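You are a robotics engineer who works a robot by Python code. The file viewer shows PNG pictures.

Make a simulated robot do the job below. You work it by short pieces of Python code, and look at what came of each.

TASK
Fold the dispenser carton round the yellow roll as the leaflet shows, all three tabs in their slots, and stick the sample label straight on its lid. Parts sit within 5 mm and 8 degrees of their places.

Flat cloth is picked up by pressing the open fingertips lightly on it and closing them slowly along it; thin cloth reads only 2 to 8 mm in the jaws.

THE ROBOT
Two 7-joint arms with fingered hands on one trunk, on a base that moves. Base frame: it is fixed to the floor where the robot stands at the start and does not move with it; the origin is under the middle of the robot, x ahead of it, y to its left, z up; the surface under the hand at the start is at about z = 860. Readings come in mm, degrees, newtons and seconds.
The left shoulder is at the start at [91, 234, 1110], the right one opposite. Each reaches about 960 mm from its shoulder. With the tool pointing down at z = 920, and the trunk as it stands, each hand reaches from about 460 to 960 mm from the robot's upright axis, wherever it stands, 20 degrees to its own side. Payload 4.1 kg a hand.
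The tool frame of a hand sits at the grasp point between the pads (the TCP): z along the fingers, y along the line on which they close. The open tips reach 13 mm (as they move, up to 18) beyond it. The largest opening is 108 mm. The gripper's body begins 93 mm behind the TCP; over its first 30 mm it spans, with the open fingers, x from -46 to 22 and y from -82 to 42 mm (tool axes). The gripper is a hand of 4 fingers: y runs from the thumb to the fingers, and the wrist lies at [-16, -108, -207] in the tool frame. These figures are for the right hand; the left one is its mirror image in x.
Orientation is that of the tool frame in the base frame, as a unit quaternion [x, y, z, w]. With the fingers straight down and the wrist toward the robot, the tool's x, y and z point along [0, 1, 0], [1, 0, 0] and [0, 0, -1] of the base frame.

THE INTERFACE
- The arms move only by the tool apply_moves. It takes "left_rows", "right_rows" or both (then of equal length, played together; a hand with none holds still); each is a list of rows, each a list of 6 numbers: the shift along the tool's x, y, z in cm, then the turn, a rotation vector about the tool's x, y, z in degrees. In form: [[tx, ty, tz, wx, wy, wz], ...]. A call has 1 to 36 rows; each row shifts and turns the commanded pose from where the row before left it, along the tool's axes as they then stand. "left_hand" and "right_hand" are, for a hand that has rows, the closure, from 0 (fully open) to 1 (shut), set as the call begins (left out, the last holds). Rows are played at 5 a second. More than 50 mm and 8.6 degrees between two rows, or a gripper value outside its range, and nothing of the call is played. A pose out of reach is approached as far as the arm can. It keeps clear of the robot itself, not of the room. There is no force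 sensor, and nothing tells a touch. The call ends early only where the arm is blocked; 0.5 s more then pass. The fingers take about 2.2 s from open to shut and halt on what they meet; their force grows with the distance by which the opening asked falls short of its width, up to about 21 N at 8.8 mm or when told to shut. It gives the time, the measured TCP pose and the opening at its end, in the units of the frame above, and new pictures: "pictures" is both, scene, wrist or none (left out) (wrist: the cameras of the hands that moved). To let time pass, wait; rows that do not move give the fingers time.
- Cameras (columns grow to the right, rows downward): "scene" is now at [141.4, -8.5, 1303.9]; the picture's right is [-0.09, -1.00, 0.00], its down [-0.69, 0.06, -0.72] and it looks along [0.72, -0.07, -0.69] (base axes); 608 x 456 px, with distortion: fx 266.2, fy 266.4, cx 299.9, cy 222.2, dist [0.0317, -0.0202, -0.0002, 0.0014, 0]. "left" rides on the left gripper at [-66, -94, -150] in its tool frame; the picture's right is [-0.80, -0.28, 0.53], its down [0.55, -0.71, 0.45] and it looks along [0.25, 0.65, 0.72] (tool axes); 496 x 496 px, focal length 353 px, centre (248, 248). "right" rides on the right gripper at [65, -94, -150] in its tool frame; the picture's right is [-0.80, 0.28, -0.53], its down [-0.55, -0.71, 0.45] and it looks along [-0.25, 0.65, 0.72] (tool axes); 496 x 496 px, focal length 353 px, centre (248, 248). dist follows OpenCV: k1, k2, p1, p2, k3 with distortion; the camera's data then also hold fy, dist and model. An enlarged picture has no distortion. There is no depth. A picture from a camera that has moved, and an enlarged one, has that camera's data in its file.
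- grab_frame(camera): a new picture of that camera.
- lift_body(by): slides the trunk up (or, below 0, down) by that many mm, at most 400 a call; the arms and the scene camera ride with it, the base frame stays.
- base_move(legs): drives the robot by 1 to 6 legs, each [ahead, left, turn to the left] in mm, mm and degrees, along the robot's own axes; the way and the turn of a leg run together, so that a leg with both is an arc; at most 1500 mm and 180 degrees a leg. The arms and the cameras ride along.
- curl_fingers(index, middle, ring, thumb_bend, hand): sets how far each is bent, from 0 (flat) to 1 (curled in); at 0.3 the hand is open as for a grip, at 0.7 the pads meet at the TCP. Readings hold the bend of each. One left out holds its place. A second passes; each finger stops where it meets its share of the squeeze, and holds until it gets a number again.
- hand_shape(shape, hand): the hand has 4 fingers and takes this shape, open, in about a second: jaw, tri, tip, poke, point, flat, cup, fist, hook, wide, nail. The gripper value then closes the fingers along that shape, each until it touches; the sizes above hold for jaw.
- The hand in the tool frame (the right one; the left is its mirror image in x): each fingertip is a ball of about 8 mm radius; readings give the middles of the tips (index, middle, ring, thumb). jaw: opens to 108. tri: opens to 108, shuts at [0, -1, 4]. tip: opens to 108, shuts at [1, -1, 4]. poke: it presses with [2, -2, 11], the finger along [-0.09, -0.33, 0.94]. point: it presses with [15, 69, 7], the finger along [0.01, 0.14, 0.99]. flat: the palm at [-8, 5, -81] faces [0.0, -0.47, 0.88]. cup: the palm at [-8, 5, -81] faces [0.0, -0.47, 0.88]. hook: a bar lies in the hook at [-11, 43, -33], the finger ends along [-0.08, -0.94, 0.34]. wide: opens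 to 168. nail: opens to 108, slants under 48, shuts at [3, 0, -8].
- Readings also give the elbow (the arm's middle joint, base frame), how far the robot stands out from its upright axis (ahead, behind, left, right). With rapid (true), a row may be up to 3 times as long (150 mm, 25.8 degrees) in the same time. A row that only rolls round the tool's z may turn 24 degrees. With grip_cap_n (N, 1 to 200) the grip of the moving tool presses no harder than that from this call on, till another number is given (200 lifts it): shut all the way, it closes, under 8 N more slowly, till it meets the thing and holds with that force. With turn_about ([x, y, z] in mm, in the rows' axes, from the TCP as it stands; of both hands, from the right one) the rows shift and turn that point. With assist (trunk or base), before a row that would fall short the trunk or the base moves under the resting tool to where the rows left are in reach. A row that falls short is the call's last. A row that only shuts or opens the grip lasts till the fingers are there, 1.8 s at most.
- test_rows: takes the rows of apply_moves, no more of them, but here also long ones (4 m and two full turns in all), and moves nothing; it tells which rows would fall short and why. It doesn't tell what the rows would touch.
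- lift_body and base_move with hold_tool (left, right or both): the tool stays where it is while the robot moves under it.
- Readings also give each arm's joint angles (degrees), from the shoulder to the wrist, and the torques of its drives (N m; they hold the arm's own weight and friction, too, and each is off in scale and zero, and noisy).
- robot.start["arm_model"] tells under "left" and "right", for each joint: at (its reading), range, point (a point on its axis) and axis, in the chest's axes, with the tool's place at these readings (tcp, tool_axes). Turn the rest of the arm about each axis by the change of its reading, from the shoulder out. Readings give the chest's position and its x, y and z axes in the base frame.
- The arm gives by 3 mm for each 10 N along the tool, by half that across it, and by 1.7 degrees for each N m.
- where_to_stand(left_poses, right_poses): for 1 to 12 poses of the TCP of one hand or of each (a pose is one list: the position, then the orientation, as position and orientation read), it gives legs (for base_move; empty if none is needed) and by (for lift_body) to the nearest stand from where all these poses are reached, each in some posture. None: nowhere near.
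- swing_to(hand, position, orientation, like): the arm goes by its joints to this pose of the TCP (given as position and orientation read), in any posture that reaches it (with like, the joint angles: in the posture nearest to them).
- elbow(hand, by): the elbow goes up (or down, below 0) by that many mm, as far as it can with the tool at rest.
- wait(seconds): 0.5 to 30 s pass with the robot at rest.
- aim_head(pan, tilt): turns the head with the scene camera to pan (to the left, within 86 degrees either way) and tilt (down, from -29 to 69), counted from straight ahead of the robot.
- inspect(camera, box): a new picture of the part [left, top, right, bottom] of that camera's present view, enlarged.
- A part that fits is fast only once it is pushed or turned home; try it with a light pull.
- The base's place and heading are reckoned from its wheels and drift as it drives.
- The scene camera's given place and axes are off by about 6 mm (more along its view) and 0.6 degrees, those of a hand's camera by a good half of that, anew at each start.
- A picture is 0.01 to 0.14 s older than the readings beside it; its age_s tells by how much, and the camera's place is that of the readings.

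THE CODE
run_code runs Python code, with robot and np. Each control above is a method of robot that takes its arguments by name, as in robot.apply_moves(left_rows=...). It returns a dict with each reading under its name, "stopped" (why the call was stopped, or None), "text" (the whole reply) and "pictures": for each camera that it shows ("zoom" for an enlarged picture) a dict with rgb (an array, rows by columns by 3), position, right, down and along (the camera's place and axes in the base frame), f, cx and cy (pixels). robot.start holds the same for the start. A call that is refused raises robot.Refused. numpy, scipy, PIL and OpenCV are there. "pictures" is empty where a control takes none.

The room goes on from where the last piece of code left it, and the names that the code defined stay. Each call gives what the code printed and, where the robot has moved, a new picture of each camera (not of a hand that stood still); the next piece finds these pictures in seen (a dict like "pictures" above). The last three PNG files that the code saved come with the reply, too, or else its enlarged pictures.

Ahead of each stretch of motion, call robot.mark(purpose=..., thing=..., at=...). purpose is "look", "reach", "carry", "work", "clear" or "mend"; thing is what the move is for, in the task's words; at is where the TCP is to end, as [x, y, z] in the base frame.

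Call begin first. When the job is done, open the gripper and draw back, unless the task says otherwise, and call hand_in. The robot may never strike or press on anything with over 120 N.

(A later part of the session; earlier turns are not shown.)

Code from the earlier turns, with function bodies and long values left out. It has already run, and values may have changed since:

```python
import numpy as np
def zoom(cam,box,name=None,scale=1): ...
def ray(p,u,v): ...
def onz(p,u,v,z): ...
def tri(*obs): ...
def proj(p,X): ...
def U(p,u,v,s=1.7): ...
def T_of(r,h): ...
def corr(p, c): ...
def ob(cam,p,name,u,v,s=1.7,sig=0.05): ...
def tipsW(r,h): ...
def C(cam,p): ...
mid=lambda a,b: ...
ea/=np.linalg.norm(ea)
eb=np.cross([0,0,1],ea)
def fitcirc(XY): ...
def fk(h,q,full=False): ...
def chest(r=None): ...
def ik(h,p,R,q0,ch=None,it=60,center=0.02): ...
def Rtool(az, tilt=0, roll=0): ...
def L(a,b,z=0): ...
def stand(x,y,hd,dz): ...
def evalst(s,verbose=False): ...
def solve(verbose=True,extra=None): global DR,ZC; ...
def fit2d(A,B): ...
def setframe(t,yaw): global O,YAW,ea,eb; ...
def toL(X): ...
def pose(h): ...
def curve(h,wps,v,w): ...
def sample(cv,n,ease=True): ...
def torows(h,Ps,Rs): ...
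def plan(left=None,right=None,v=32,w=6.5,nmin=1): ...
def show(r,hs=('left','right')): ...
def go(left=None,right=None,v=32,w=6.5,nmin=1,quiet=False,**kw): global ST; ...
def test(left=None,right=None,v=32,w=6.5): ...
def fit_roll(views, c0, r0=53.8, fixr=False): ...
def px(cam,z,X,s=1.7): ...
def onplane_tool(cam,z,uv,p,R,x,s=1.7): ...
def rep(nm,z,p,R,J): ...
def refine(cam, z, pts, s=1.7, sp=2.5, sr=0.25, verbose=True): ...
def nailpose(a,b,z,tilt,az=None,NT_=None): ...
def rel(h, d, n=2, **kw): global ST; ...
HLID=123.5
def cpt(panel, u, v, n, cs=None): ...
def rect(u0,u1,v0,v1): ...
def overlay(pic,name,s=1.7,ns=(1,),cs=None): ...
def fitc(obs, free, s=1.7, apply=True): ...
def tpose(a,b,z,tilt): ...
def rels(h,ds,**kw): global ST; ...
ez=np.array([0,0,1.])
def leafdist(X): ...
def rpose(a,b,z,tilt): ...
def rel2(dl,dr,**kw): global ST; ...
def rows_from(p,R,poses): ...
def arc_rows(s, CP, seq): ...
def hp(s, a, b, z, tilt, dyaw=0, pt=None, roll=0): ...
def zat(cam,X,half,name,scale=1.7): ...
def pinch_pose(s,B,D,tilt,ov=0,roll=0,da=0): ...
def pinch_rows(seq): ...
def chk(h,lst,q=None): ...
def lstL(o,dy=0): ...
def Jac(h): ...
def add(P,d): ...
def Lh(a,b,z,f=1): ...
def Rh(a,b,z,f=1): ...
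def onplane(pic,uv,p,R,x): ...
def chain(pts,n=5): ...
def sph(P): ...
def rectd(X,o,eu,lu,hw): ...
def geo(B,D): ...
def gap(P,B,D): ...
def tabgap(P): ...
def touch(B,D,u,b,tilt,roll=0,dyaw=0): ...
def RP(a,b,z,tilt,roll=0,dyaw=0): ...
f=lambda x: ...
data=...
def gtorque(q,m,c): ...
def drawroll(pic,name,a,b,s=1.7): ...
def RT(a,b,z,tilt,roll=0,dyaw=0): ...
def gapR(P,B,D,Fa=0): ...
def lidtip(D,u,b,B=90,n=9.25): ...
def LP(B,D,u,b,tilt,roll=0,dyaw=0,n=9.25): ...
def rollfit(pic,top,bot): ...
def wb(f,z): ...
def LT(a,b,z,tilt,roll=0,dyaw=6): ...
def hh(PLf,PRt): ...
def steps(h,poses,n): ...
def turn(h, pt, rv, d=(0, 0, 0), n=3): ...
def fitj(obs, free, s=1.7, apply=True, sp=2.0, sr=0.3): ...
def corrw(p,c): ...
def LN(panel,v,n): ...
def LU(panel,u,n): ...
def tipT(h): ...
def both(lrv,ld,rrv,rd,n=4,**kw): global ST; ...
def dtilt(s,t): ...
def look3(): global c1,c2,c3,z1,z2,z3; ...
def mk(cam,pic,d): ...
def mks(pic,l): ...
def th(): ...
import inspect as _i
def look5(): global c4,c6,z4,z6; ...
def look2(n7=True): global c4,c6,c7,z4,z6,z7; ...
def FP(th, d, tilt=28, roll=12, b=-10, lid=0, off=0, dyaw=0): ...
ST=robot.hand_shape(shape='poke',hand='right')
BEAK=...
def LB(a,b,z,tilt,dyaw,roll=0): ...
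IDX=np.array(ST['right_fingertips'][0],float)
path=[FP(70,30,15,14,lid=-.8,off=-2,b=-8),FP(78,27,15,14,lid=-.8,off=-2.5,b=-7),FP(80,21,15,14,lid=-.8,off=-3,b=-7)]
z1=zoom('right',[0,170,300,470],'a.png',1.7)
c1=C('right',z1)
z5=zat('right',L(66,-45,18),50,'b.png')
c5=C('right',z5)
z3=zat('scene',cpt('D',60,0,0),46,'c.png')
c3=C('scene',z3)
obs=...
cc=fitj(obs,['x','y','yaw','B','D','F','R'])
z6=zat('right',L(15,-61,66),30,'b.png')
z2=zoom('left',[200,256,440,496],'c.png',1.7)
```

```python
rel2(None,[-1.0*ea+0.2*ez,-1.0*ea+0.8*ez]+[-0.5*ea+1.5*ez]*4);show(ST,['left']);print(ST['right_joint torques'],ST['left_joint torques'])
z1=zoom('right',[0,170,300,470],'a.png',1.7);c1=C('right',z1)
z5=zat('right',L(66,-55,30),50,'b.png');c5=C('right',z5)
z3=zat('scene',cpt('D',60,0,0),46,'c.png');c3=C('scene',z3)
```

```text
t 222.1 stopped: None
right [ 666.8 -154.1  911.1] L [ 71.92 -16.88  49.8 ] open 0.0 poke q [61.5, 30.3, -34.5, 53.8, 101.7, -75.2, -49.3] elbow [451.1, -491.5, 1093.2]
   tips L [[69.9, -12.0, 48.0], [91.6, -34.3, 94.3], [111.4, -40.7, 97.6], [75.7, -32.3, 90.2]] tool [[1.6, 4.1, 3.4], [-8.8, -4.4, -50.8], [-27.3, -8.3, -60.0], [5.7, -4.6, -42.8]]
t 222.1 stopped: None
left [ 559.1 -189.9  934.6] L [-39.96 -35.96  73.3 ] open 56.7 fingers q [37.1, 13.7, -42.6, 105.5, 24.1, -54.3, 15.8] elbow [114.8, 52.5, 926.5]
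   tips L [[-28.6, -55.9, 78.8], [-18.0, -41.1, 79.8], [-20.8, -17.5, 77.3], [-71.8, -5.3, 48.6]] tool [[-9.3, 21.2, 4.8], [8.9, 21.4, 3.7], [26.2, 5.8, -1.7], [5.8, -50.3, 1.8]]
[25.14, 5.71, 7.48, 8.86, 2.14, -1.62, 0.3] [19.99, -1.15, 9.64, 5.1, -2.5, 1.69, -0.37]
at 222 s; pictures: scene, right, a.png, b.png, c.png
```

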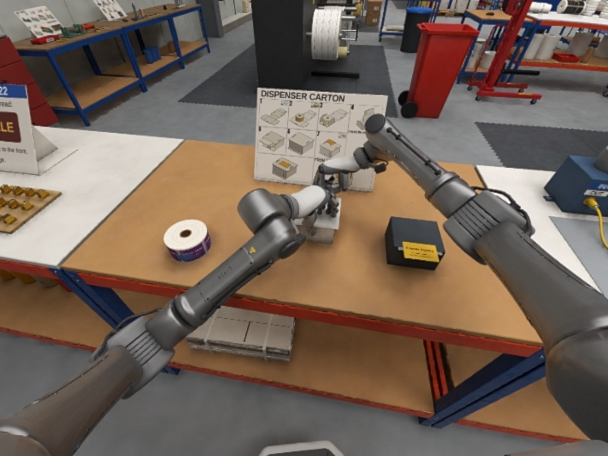

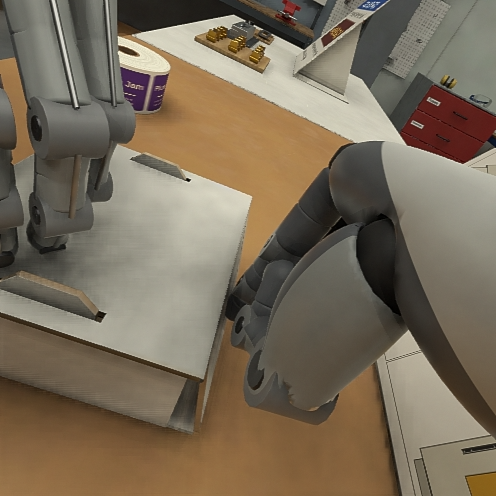

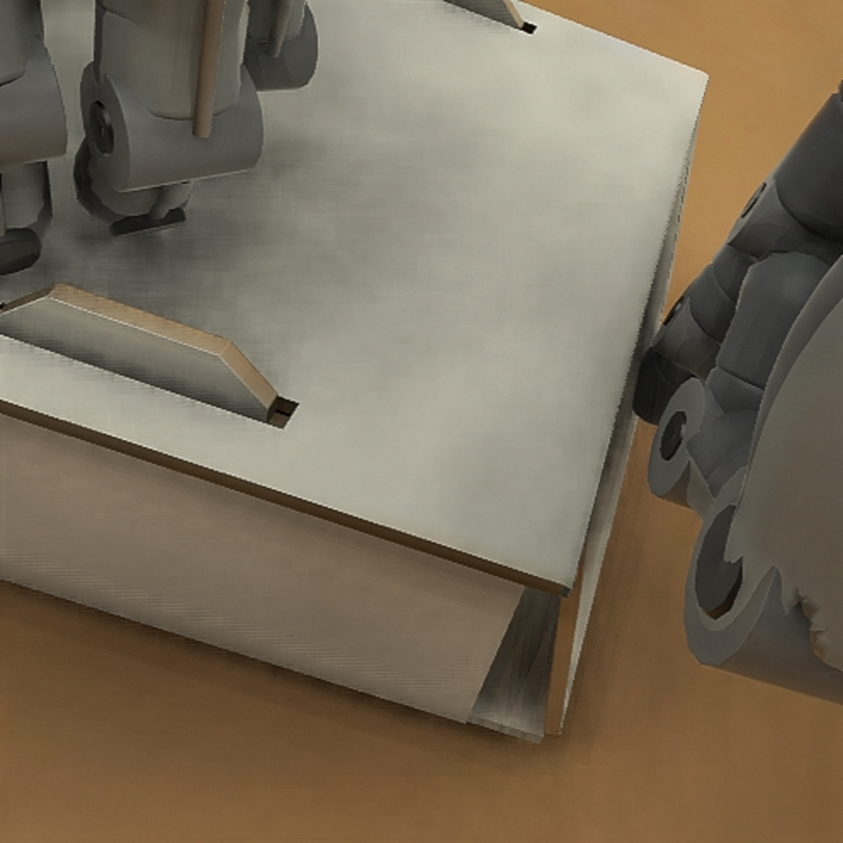

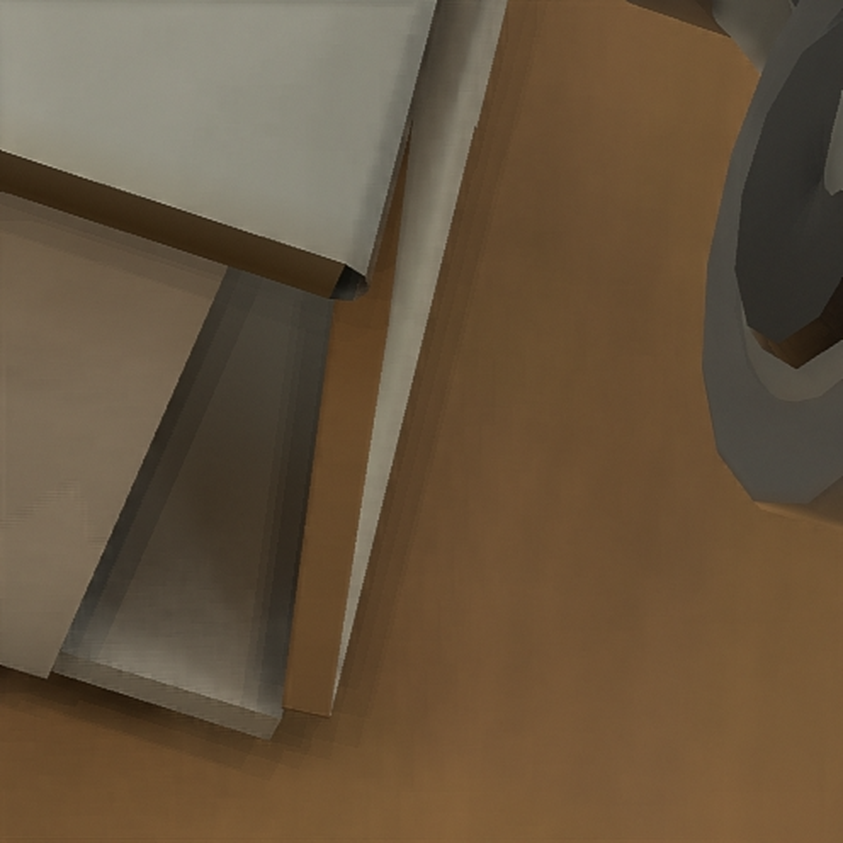

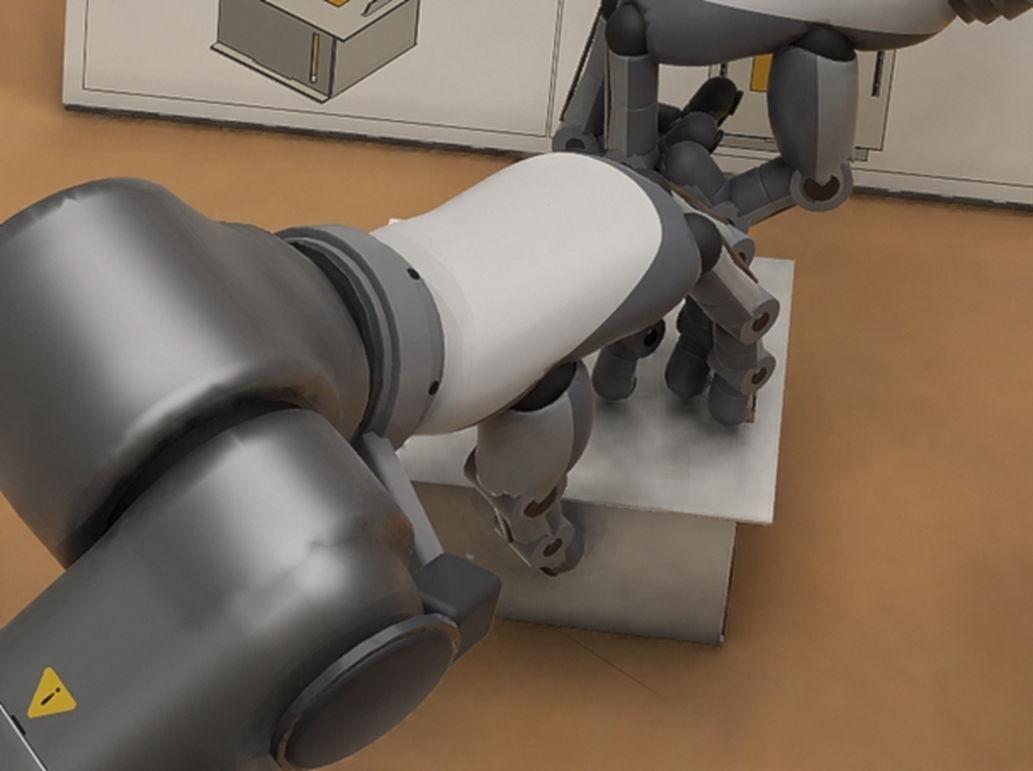

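```python
TL=np.array([5.7,-47.1,1.8]);tp=np.array(ST['left_fingertips'],float);tp[3]=TL
for dy in (70,75,80):
    P=LB(-72,-24,60,22.5,dy);print(dy,np.round(toL(tp@P[1].T+P[0]),1).tolist())
pr,Rr=pose('right')
pathR=[(pr-7*ez+1.5*ea,Rr),FP(70,25,15,14,lid=-.8,off=0,b=-14),FP(56,31,15,14,lid=-.8,off=1,b=-19)]
print([np.round(toL(P[0]+P[1]@IDX),1) for P in pathR])
pathL=[LB(-73.5,-9,54,27,59),LB(-73,-24,60,23.5,75)]
test(left=pathL,v=8);test(right=pathR,v=4)
```

```text
70 [[-16.8, -60.1, 83.4], [-10.8, -42.9, 84.5], [-20.3, -21.0, 83.5], [-72.0, -24.0, 60.0]]
75 [[-13.8, -55.1, 83.4], [-9.3, -37.5, 84.5], [-20.8, -16.5, 83.5], [-72.0, -24.0, 60.0]]
80 [[-11.3, -49.9, 83.4], [-8.4, -32.0, 84.5], [-21.6, -12.1, 83.5], [-72.0, -24.0, 60.0]]
[array([ 71.4, -12. ,  41. ]), array([ 78.9, -14. ,  40.3]), array([ 87.5, -19. ,  40.5])]
5 every row is in reach
left fingertips at the last pose, as now bent (base frame): [[589.0, -205.0, 944.0], [590.0, -187.0, 945.0], [575.0, -168.0, 944.0], [525.0, -182.0, 917.0]]
8 every row is in reach
right fingertips at the last pose, as now bent (base frame): [[678.0, -153.0, 903.0], [704.0, -171.0, 949.0], [724.0, -174.0, 952.0], [688.0, -172.0, 946.0]]
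at 222 s; pictures: scene
```

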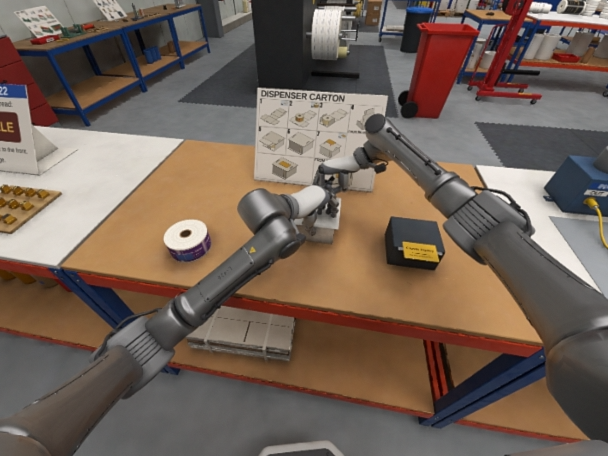

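```python
pathR=[(pr-7*ez+1.5*ea,Rr),FP(70,25,15,14,lid=-.8,off=1.5,b=-16),FP(56,31,15,14,lid=-.8,off=3,b=-28)]
robot.mark(purpose='mend',thing='front flap of the carton (tab caught on the lip)',at=[float(x) for x in pathR[-1][0]])
go(right=pathR,v=4.5)
pathL=[LB(-72.5,-11,54,27,60),LB(-71,-35,60,23.5,80)]
robot.mark(purpose='mend',thing='back of the carton (brace it higher)',at=[float(x) for x in pathL[-1][0]])
go(left=pathL,v=9,w=6)
z1=zoom('right',[0,170,300,470],'a.png',1.7);c1=C('right',z1)
z2=zoom('left',[200,256,440,496],'b.png',1.7);c2=C('left',z2)
z3=zat('scene',cpt('D',60,-20,0),46,'c.png');c3=C('scene',z3)
```

```text
t 224.5 stopped: None
right [ 685.5 -166.5  906.8] L [ 88.52 -31.97  45.5 ] open 0.0 poke q [65.5, 27.7, -32.9, 40.8, 102.4, -79.2, -57.5] elbow [458.9, -466.0, 1108.8]
   tips L [[85.8, -29.1, 42.7], [108.9, -49.4, 89.8], [128.8, -55.5, 92.8], [92.9, -47.5, 85.8]] tool [[2.0, 1.9, 4.0], [-8.8, -4.4, -50.8], [-27.3, -8.3, -60.0], [5.7, -4.6, -42.8]]
   err right [-2.88  0.44  2.14] [-0.01  0.31  0.06] rows 9
t 226.2 stopped: None
left [ 571.5 -200.2  941.1] L [-29.26 -48.02  79.8 ] open 54.1 fingers q [42.8, 8.7, -53.2, 101.0, -3.5, -71.3, 50.4] elbow [154.8, 20.6, 944.1]
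   tips L [[-9.9, -61.0, 84.0], [-6.9, -43.0, 85.0], [-20.0, -23.0, 83.5], [-70.3, -35.7, 59.0]] tool [[-9.3, 21.2, 4.8], [8.9, 21.4, 3.7], [26.2, 5.8, -1.7], [4.9, -47.3, 1.9]]
   err left [ 0.89  0.1  -0.63] [-0.34 -0.16 -0.27] rows 6
at 226 s; pictures: scene, right, left, a.png, b.png, c.png
```

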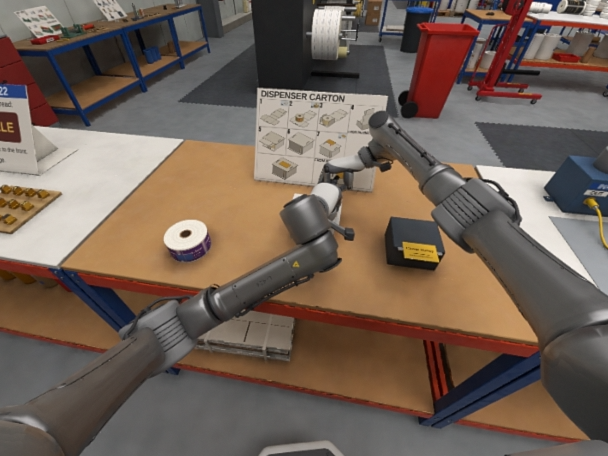

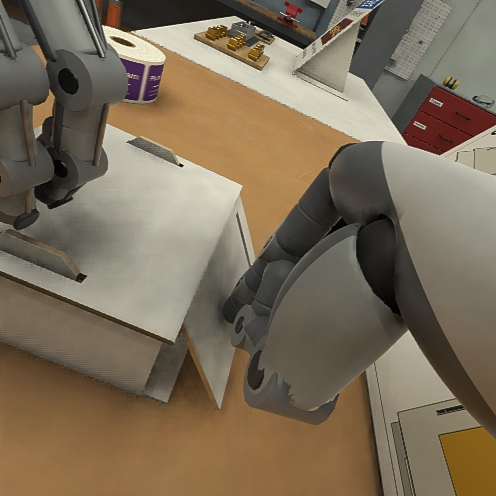

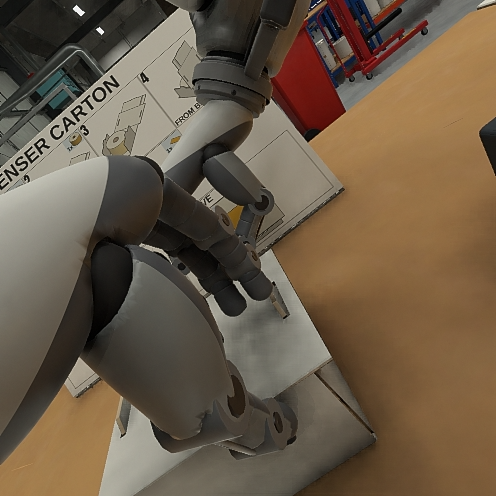

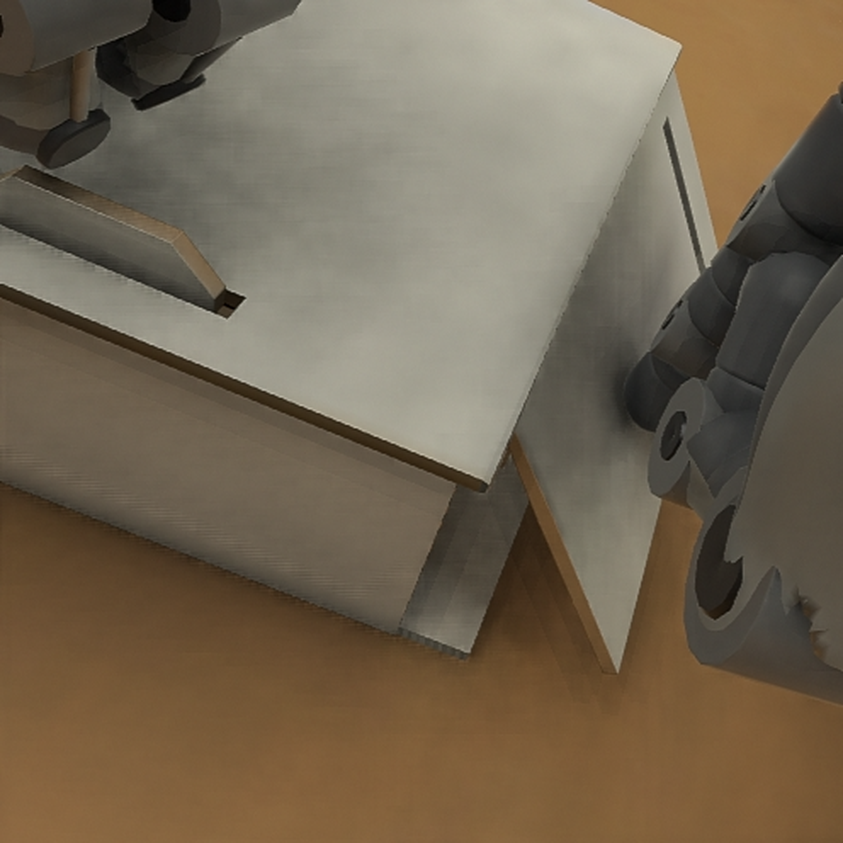

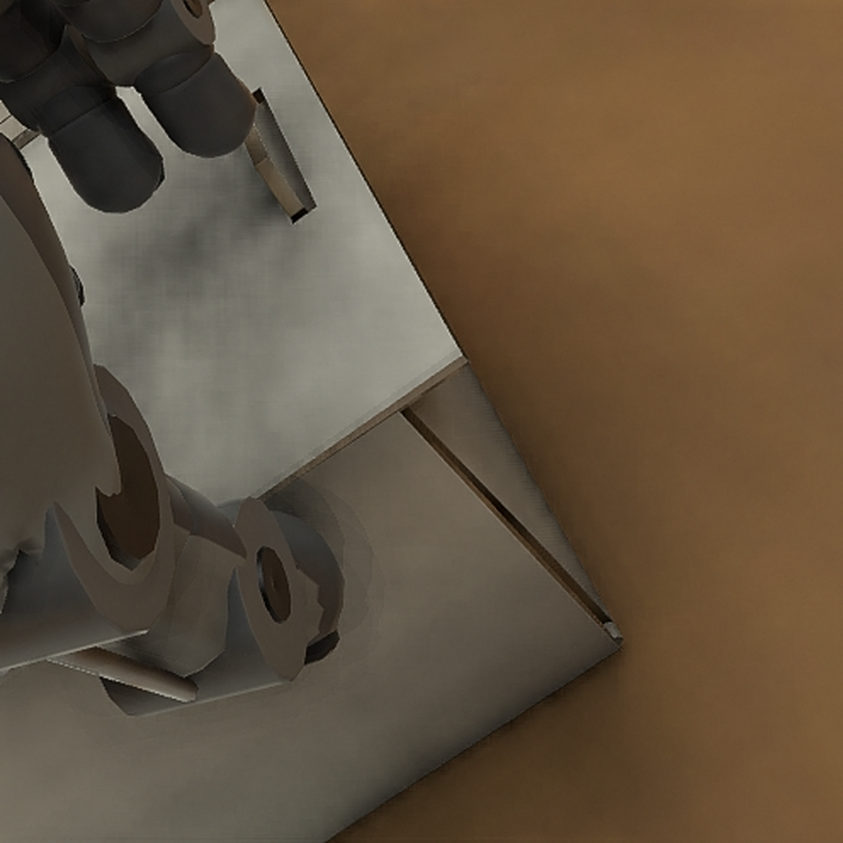

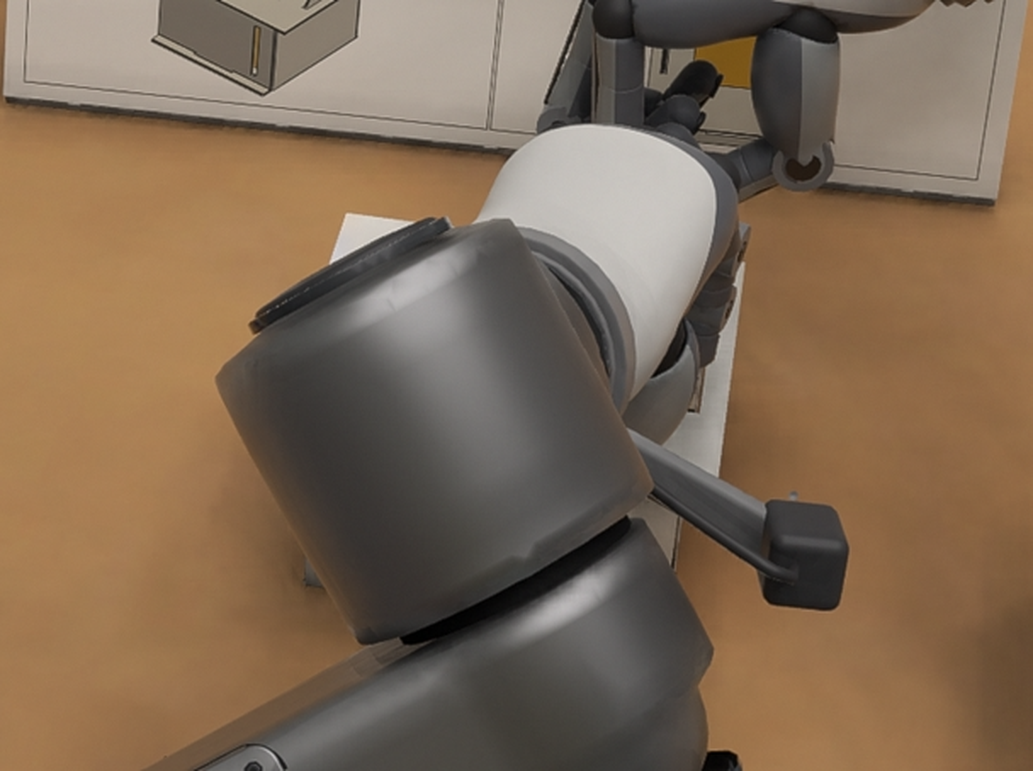

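```python
obs=[('right',c1,('D',HLID,-71.9,-1),(481,479)),('right',c1,('D',HLID,71.9,-1),(681,45)),('right',c1,('F',59,-60.7,-1),(618,673)),('right',c1,('base',71.5,-61,1),(472,652)),('right',c1,('R',0,58.3,-1),(398,635)),
     ('right',c1,('D',81.6,-63.3,-1),(227,319)),('right',c1,('D',81.6,-58.7,-1),(247,297)),('right',c1,('R',70.7,11,-1),(169,242)),('right',c1,('R',70.7,11,1),(180,230)),('right',c1,('R',70.7,-11,-1),(13,175)),
     ('left',c2,('D',0,-71.9,-1),(460,350)),('left',c2,LN('D',-71.9,-1),(266,3)),('left',c2,('B',0,-61,-1),(616,643)),('left',c2,('D',41.8,-58.7,-1),(294,223)),('left',c2,('D',41.8,-63.3,-1),(315,208)),('left',c2,('D',81.6,-63.3,-1),(260,88)),
     ('scene',c3,('D',HLID,71.9,-1),(345,213)),('scene',c3,('D',HLID,-71.9,-1),(750,227))]
cc=fitj(obs,['x','y','yaw','B','D','F','R'])
print(np.round(toL(tipsW(ST,'right'))[0],1),np.round(toL(tipsW(ST,'left')),1))
# left index ball centre as both hand cameras see it
q1=corrw(c1,cc['right']);q2=corrw(c2,cc['left'])
X=tipsW(ST,'left')[0];print((proj(q1,[X])+.5)*1.7-.5,(proj(q2,[X])+.5)*1.7-.5)
z6=zat('right',L(-10,-61,78),36,'b.png');c6=C('right',z6)
```

```text
{'x': (595.59, 1.66), 'y': (-151.44, 1.32), 'yaw': (6.92, 0.26), 'B': (89.74, 0.21), 'D': (90.54, 0.31), 'F': (55.99, 0.41), 'R': (90.12, 0.25)}
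res [0.9 0.2 0.4 0.1 0.1 0.2 0.5 0.3 0.3 0.4 0.1 0.2 0.  0.1 0.4 0.  2.1 9.7]
{'left': array([-2.13, -0.38,  0.31, -0.04, -0.04,  0.41]), 'right': array([ 1.71, -0.27,  0.07,  0.16,  0.31,  0.36]), 'scene': array([ 0.08,  0.16, -0.84,  0.24,  0.26, -0.15])}
[ 85.8 -22.2  42.1] [[-10.  -57.8  84. ]
 [ -7.6 -39.8  85. ]
 [-21.3 -20.3  83.5]
 [-71.2 -34.5  59. ]]
[[39.94 89.66]] [[202.38 113.2 ]]
at 226 s; pictures: b.png
```

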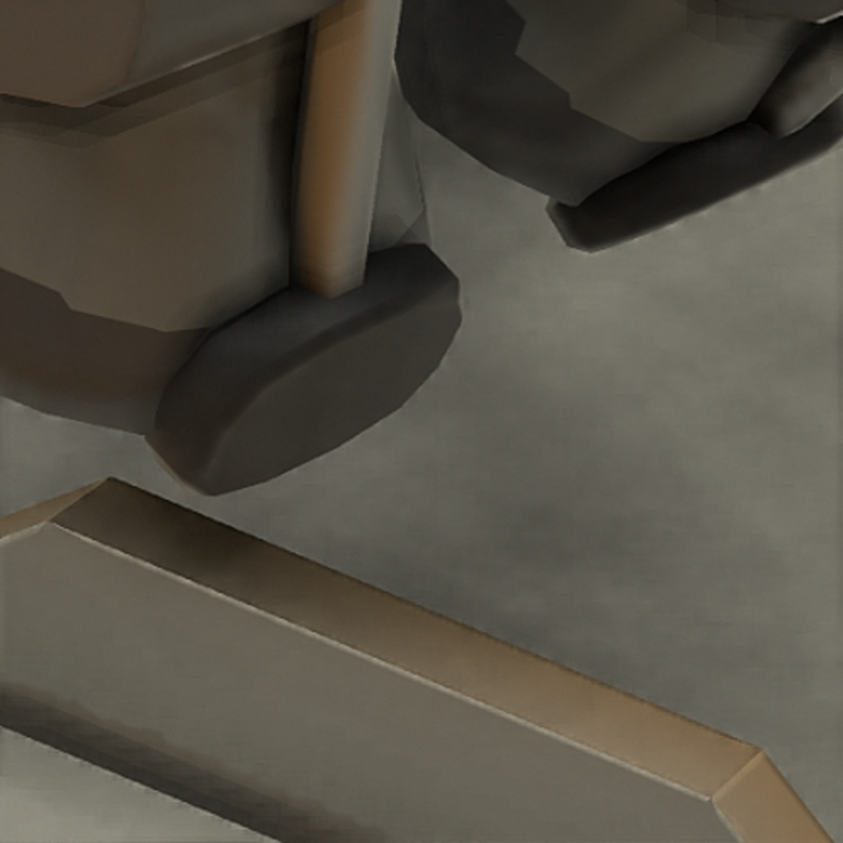

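```python
rl,Pl=turn('left',tipT('left'),2.6*eb,d=2.2*ea-2.6*eb,n=2)
print(np.round(toL(np.array(ST['left_fingertips'])@Pl[1].T+Pl[0]),1))
robot.mark(purpose='reach',thing='right side tab (hold the carton down)',at=[float(x) for x in Pl[0]])
ST=robot.apply_moves(left_rows=rl);show(ST,['left'])
IDX=np.array(ST['right_fingertips'][0],float);BEAK[0,:3]=IDX
path=[FP(68,29,15,14,lid=-.8,off=-2,b=-25),FP(77,26,15,14,lid=-.8,off=-3,b=-27),FP(80,21,15,14,lid=-.8,off=-4,b=-27),FP(80,16,15,14,lid=-.8,off=-5.5,b=-27)]
print([np.round(toL(P[0]+P[1]@IDX),1) for P in path])
robot.mark(purpose='work',thing='front flap of the carton (tab over the lip)',at=[float(x) for x in path[-1][0]])
go(right=path,v=3.2,w=3);show(ST,['left']);print(ST['right_joint torques'],ST['left_joint torques'])
z1=zoom('right',[0,170,300,470],'a.png',1.7);c1=C('right',z1)
z5=zat('right',L(66,-55,30),50,'b.png');c5=C('right',z5)
z2=zoom('left',[200,256,440,496],'c.png',1.7);c2=C('left',z2)
```

```text
[[ -6.8 -60.4  81.2]
 [ -4.3 -42.4  82. ]
 [-18.1 -22.9  81.2]
 [-69.  -37.1  59. ]]
t 227.0 stopped: None
left [ 574.3 -202.3  939.6] L [-27.26 -47.93  78.3 ] open 54.5 fingers q [46.4, 10.5, -55.5, 100.3, 1.2, -72.9, 53.6] elbow [168.6, 32.9, 964.1]
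   tips L [[-7.4, -60.3, 81.5], [-4.9, -42.2, 82.4], [-18.6, -22.7, 81.7], [-69.6, -36.8, 59.6]] tool [[-9.3, 21.2, 4.8], [8.9, 21.4, 3.7], [26.2, 5.8, -1.7], [4.9, -47.3, 1.9]]
[array([ 79.5, -25. ,  36.4]), array([ 73.8, -27. ,  36.7]), array([ 70.8, -27. ,  40.9]), array([ 68.5, -27. ,  45.6])]
t 229.4 stopped: None
right [ 668.4 -173.4  908.7] L [ 69.64 -30.57  47.4 ] open 0.0 poke q [59.2, 32.3, -33.2, 56.8, 101.3, -75.0, -48.5] elbow [450.6, -511.8, 1087.0]
   tips L [[66.9, -27.7, 44.6], [89.6, -47.9, 91.9], [109.4, -54.0, 95.1], [73.6, -46.1, 87.8]] tool [[2.0, 1.9, 4.0], [-8.8, -4.4, -50.8], [-27.3, -8.3, -60.0], [5.7, -4.6, -42.8]]
   err right [-1.5  -0.88 -1.02] [ 0.03 -0.29  0.14] rows 10
t 229.4 stopped: None
left [ 572.6 -203.6  938.9] L [-29.1  -49.01  77.6 ] open 56.3 fingers q [46.4, 10.4, -55.4, 100.5, 1.3, -73.3, 53.6] elbow [168.4, 31.8, 959.9]
   tips L [[-9.2, -61.3, 80.7], [-6.7, -43.3, 81.6], [-20.5, -23.8, 81.0], [-72.8, -37.1, 59.1]] tool [[-9.3, 21.2, 4.8], [8.9, 21.4, 3.7], [26.2, 5.8, -1.7], [5.6, -48.6, 1.3]]
[26.31, 7.32, 8.02, 7.64, 1.58, -0.76, 0.14] [20.76, -2.8, 9.52, 5.33, -1.93, 0.96, 0.05]
at 229 s; pictures: scene, right, left, a.png, b.png, c.png
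```

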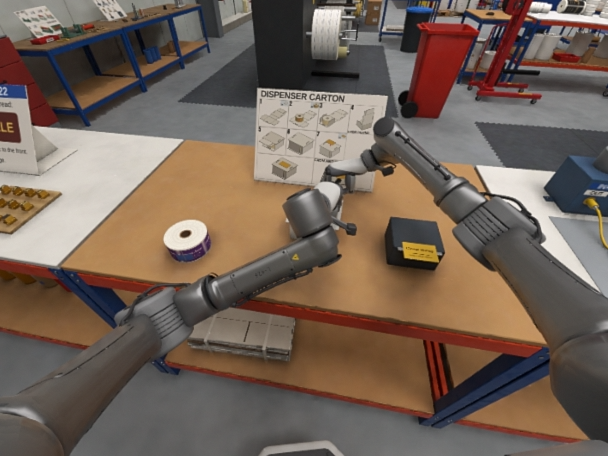

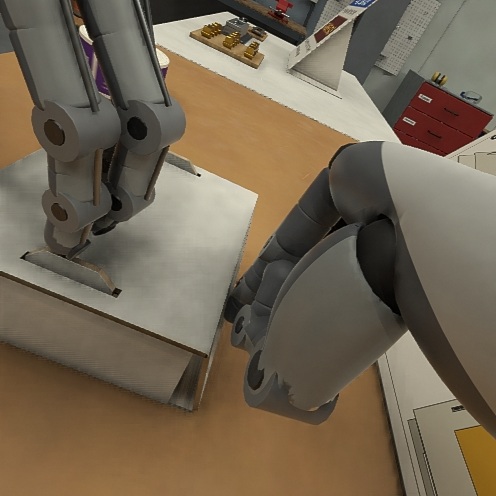

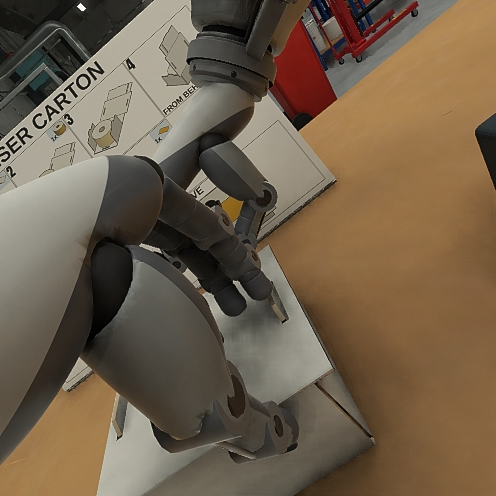

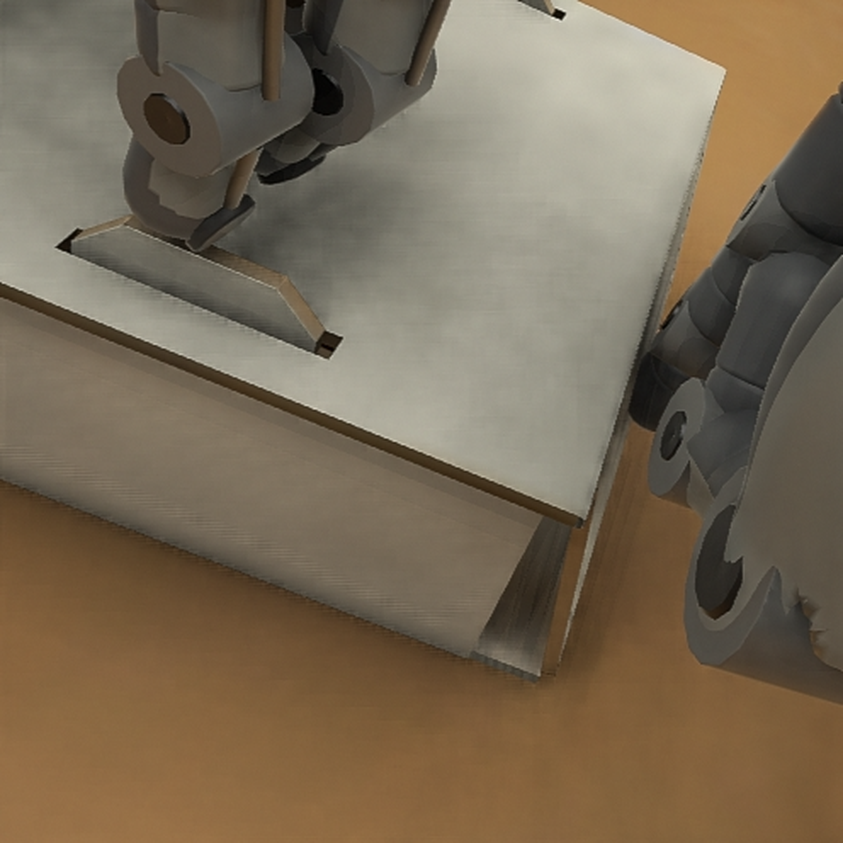

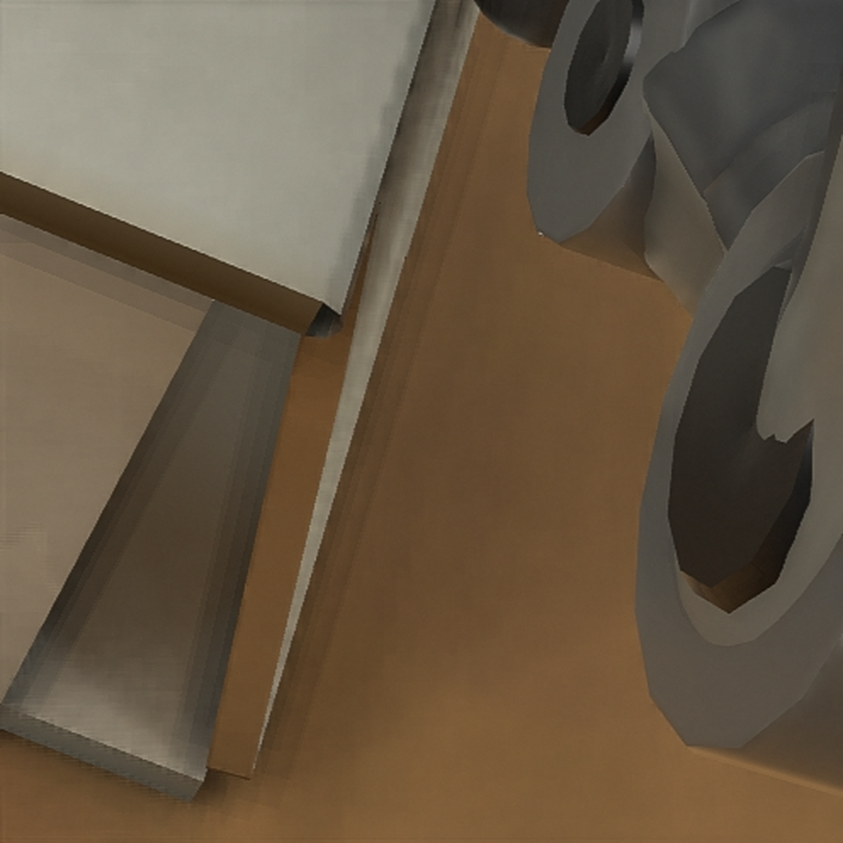

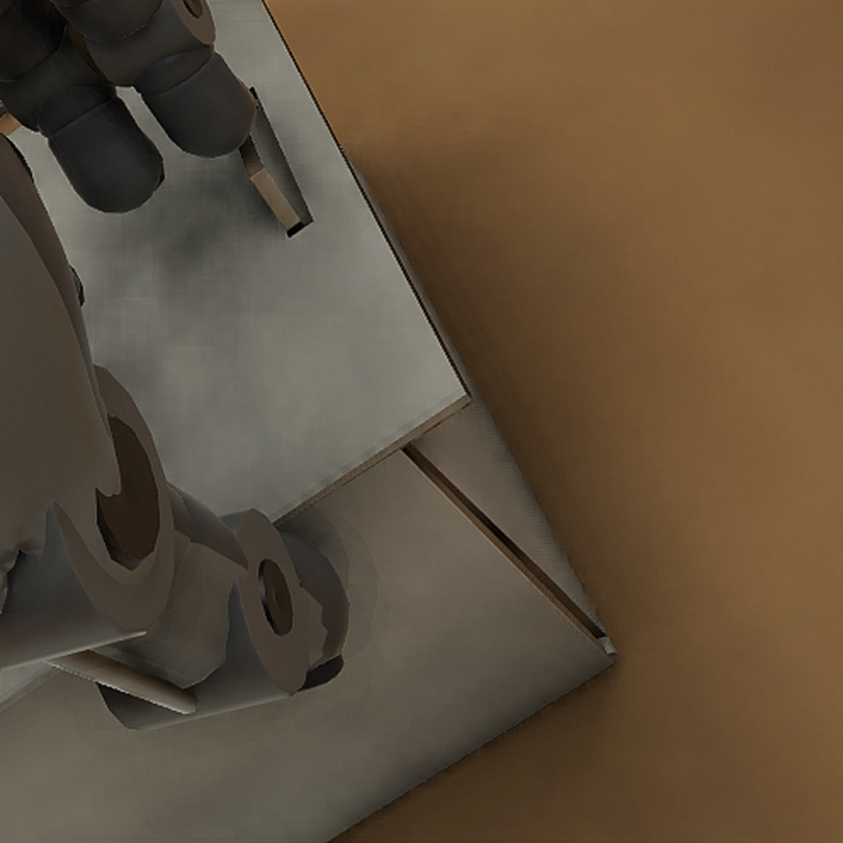

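```python
rel2(None,[-1.2*ea+0.2*ez,-1.2*ea+0.6*ez]+[-0.5*ea+1.4*ez]*4);show(ST,['left']);print(ST['right_joint torques'],ST['left_joint torques'])
z1=zoom('right',[0,170,300,470],'a.png',1.7);c1=C('right',z1)
z5=zat('right',L(58,-55,30),50,'b.png');c5=C('right',z5)
z2=zoom('left',[200,256,440,496],'c.png',1.7);c2=C('left',z2)
```

```text
t 231.1 stopped: None
right [ 665.4 -173.   914.8] L [ 66.71 -29.81  53.5 ] open 0.0 poke q [59.3, 33.8, -35.0, 59.2, 102.8, -73.8, -47.0] elbow [451.5, -519.3, 1086.6]
   tips L [[64.3, -25.4, 51.0], [86.6, -47.1, 98.0], [106.4, -53.3, 101.3], [70.6, -45.3, 93.9]] tool [[1.8, 3.5, 4.0], [-8.8, -4.4, -50.8], [-27.3, -8.3, -60.0], [5.7, -4.6, -42.8]]
t 231.1 stopped: None
left [ 572.2 -203.3  940. ] L [-29.47 -48.67  78.7 ] open 58.4 fingers q [46.5, 10.4, -55.4, 100.7, 1.5, -73.7, 53.6] elbow [169.1, 30.2, 964.3]
   tips L [[-9.5, -61.0, 81.7], [-7.0, -42.9, 82.6], [-20.8, -23.4, 82.0], [-75.2, -35.3, 58.3]] tool [[-9.3, 21.2, 4.8], [8.9, 21.4, 3.7], [26.2, 5.8, -1.7], [6.8, -51.3, 2.5]]
[24.87, 7.15, 7.9, 8.32, 1.83, -1.19, 0.27] [21.07, -2.18, 9.79, 4.84, -2.24, 1.0, 0.0]
at 231 s; pictures: scene, right, a.png, b.png, c.png
```

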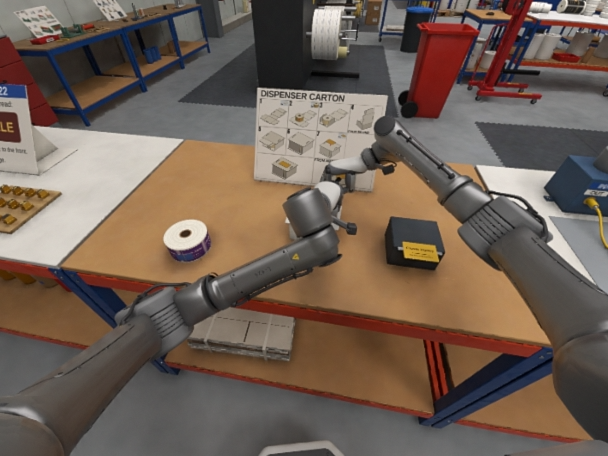

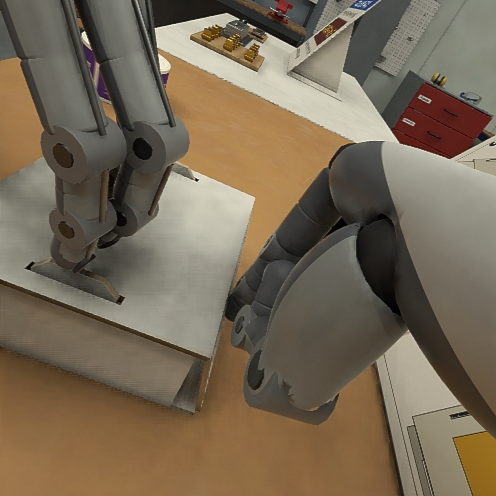

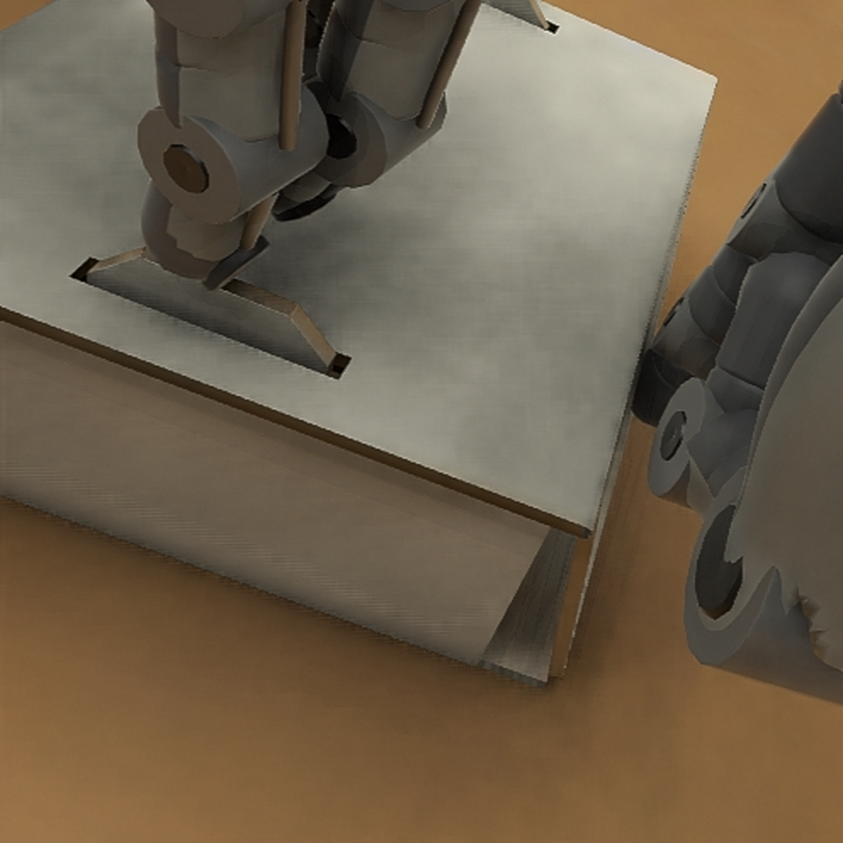

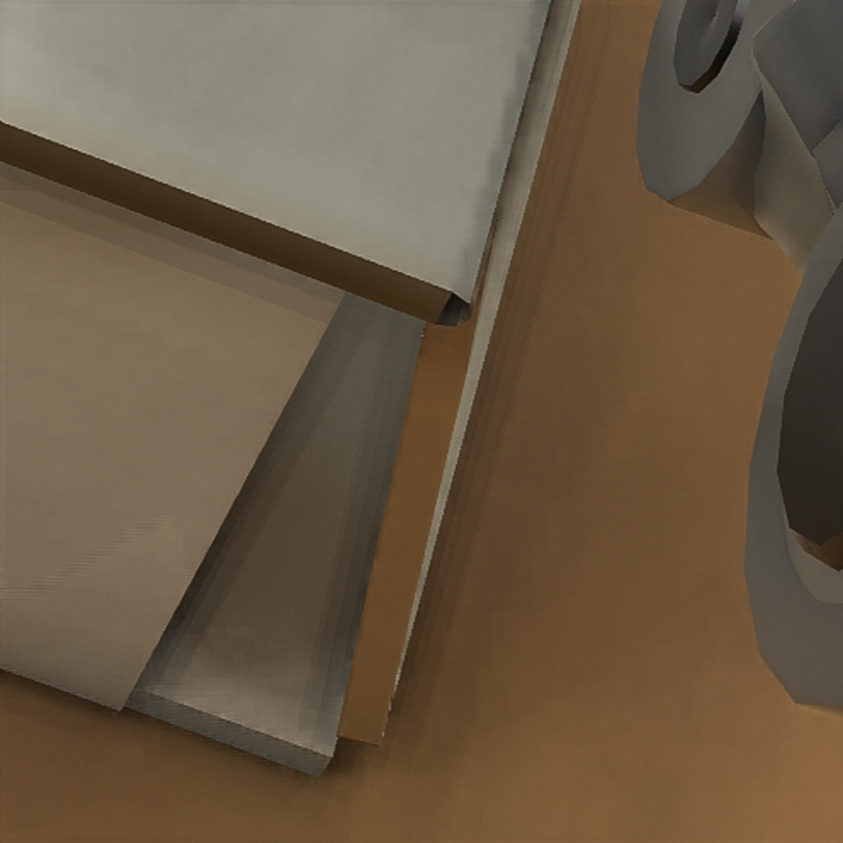

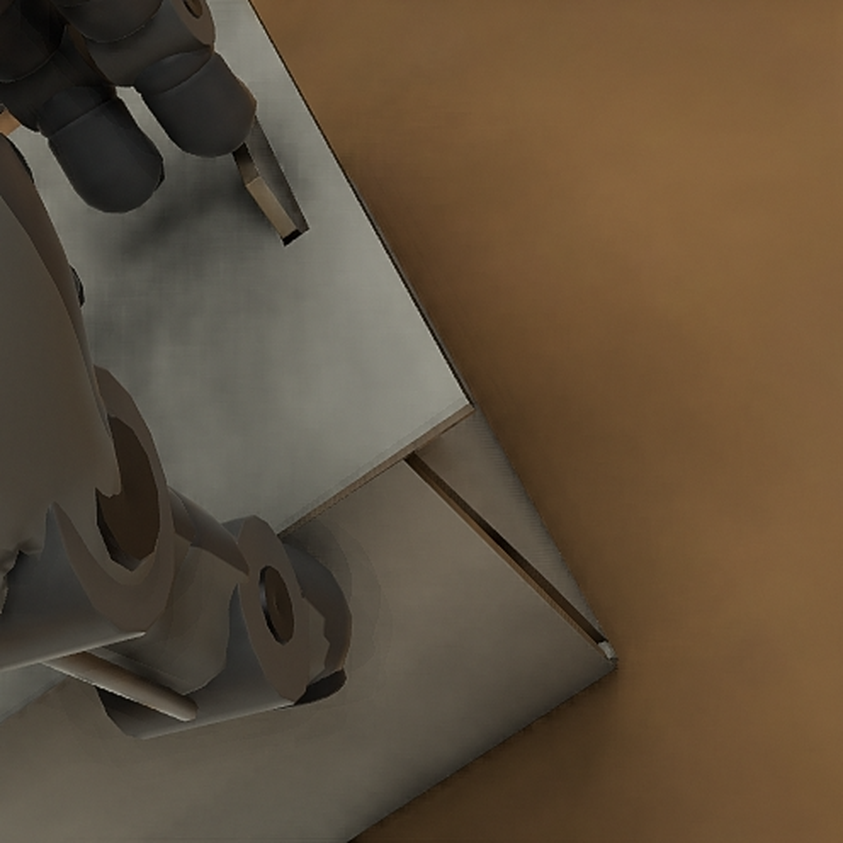

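```python
z5b=zat('right',L(66,-58,5),20,'a.png');c5b=C('right',z5b)
z6=zat('right',L(12,-61,66),30,'b.png');c6=C('right',z6)
z7=zat('right',L(68,-20,20),40,'c.png');c7=C('right',z7)
print(ST['left_bend'],ST['right_bend'])
```

```text
[0.6, 0.6, 0.71, 0.41] [0.69, 0.93, 0.95, 1.0]
at 231 s; pictures: a.png, b.png, c.png
```

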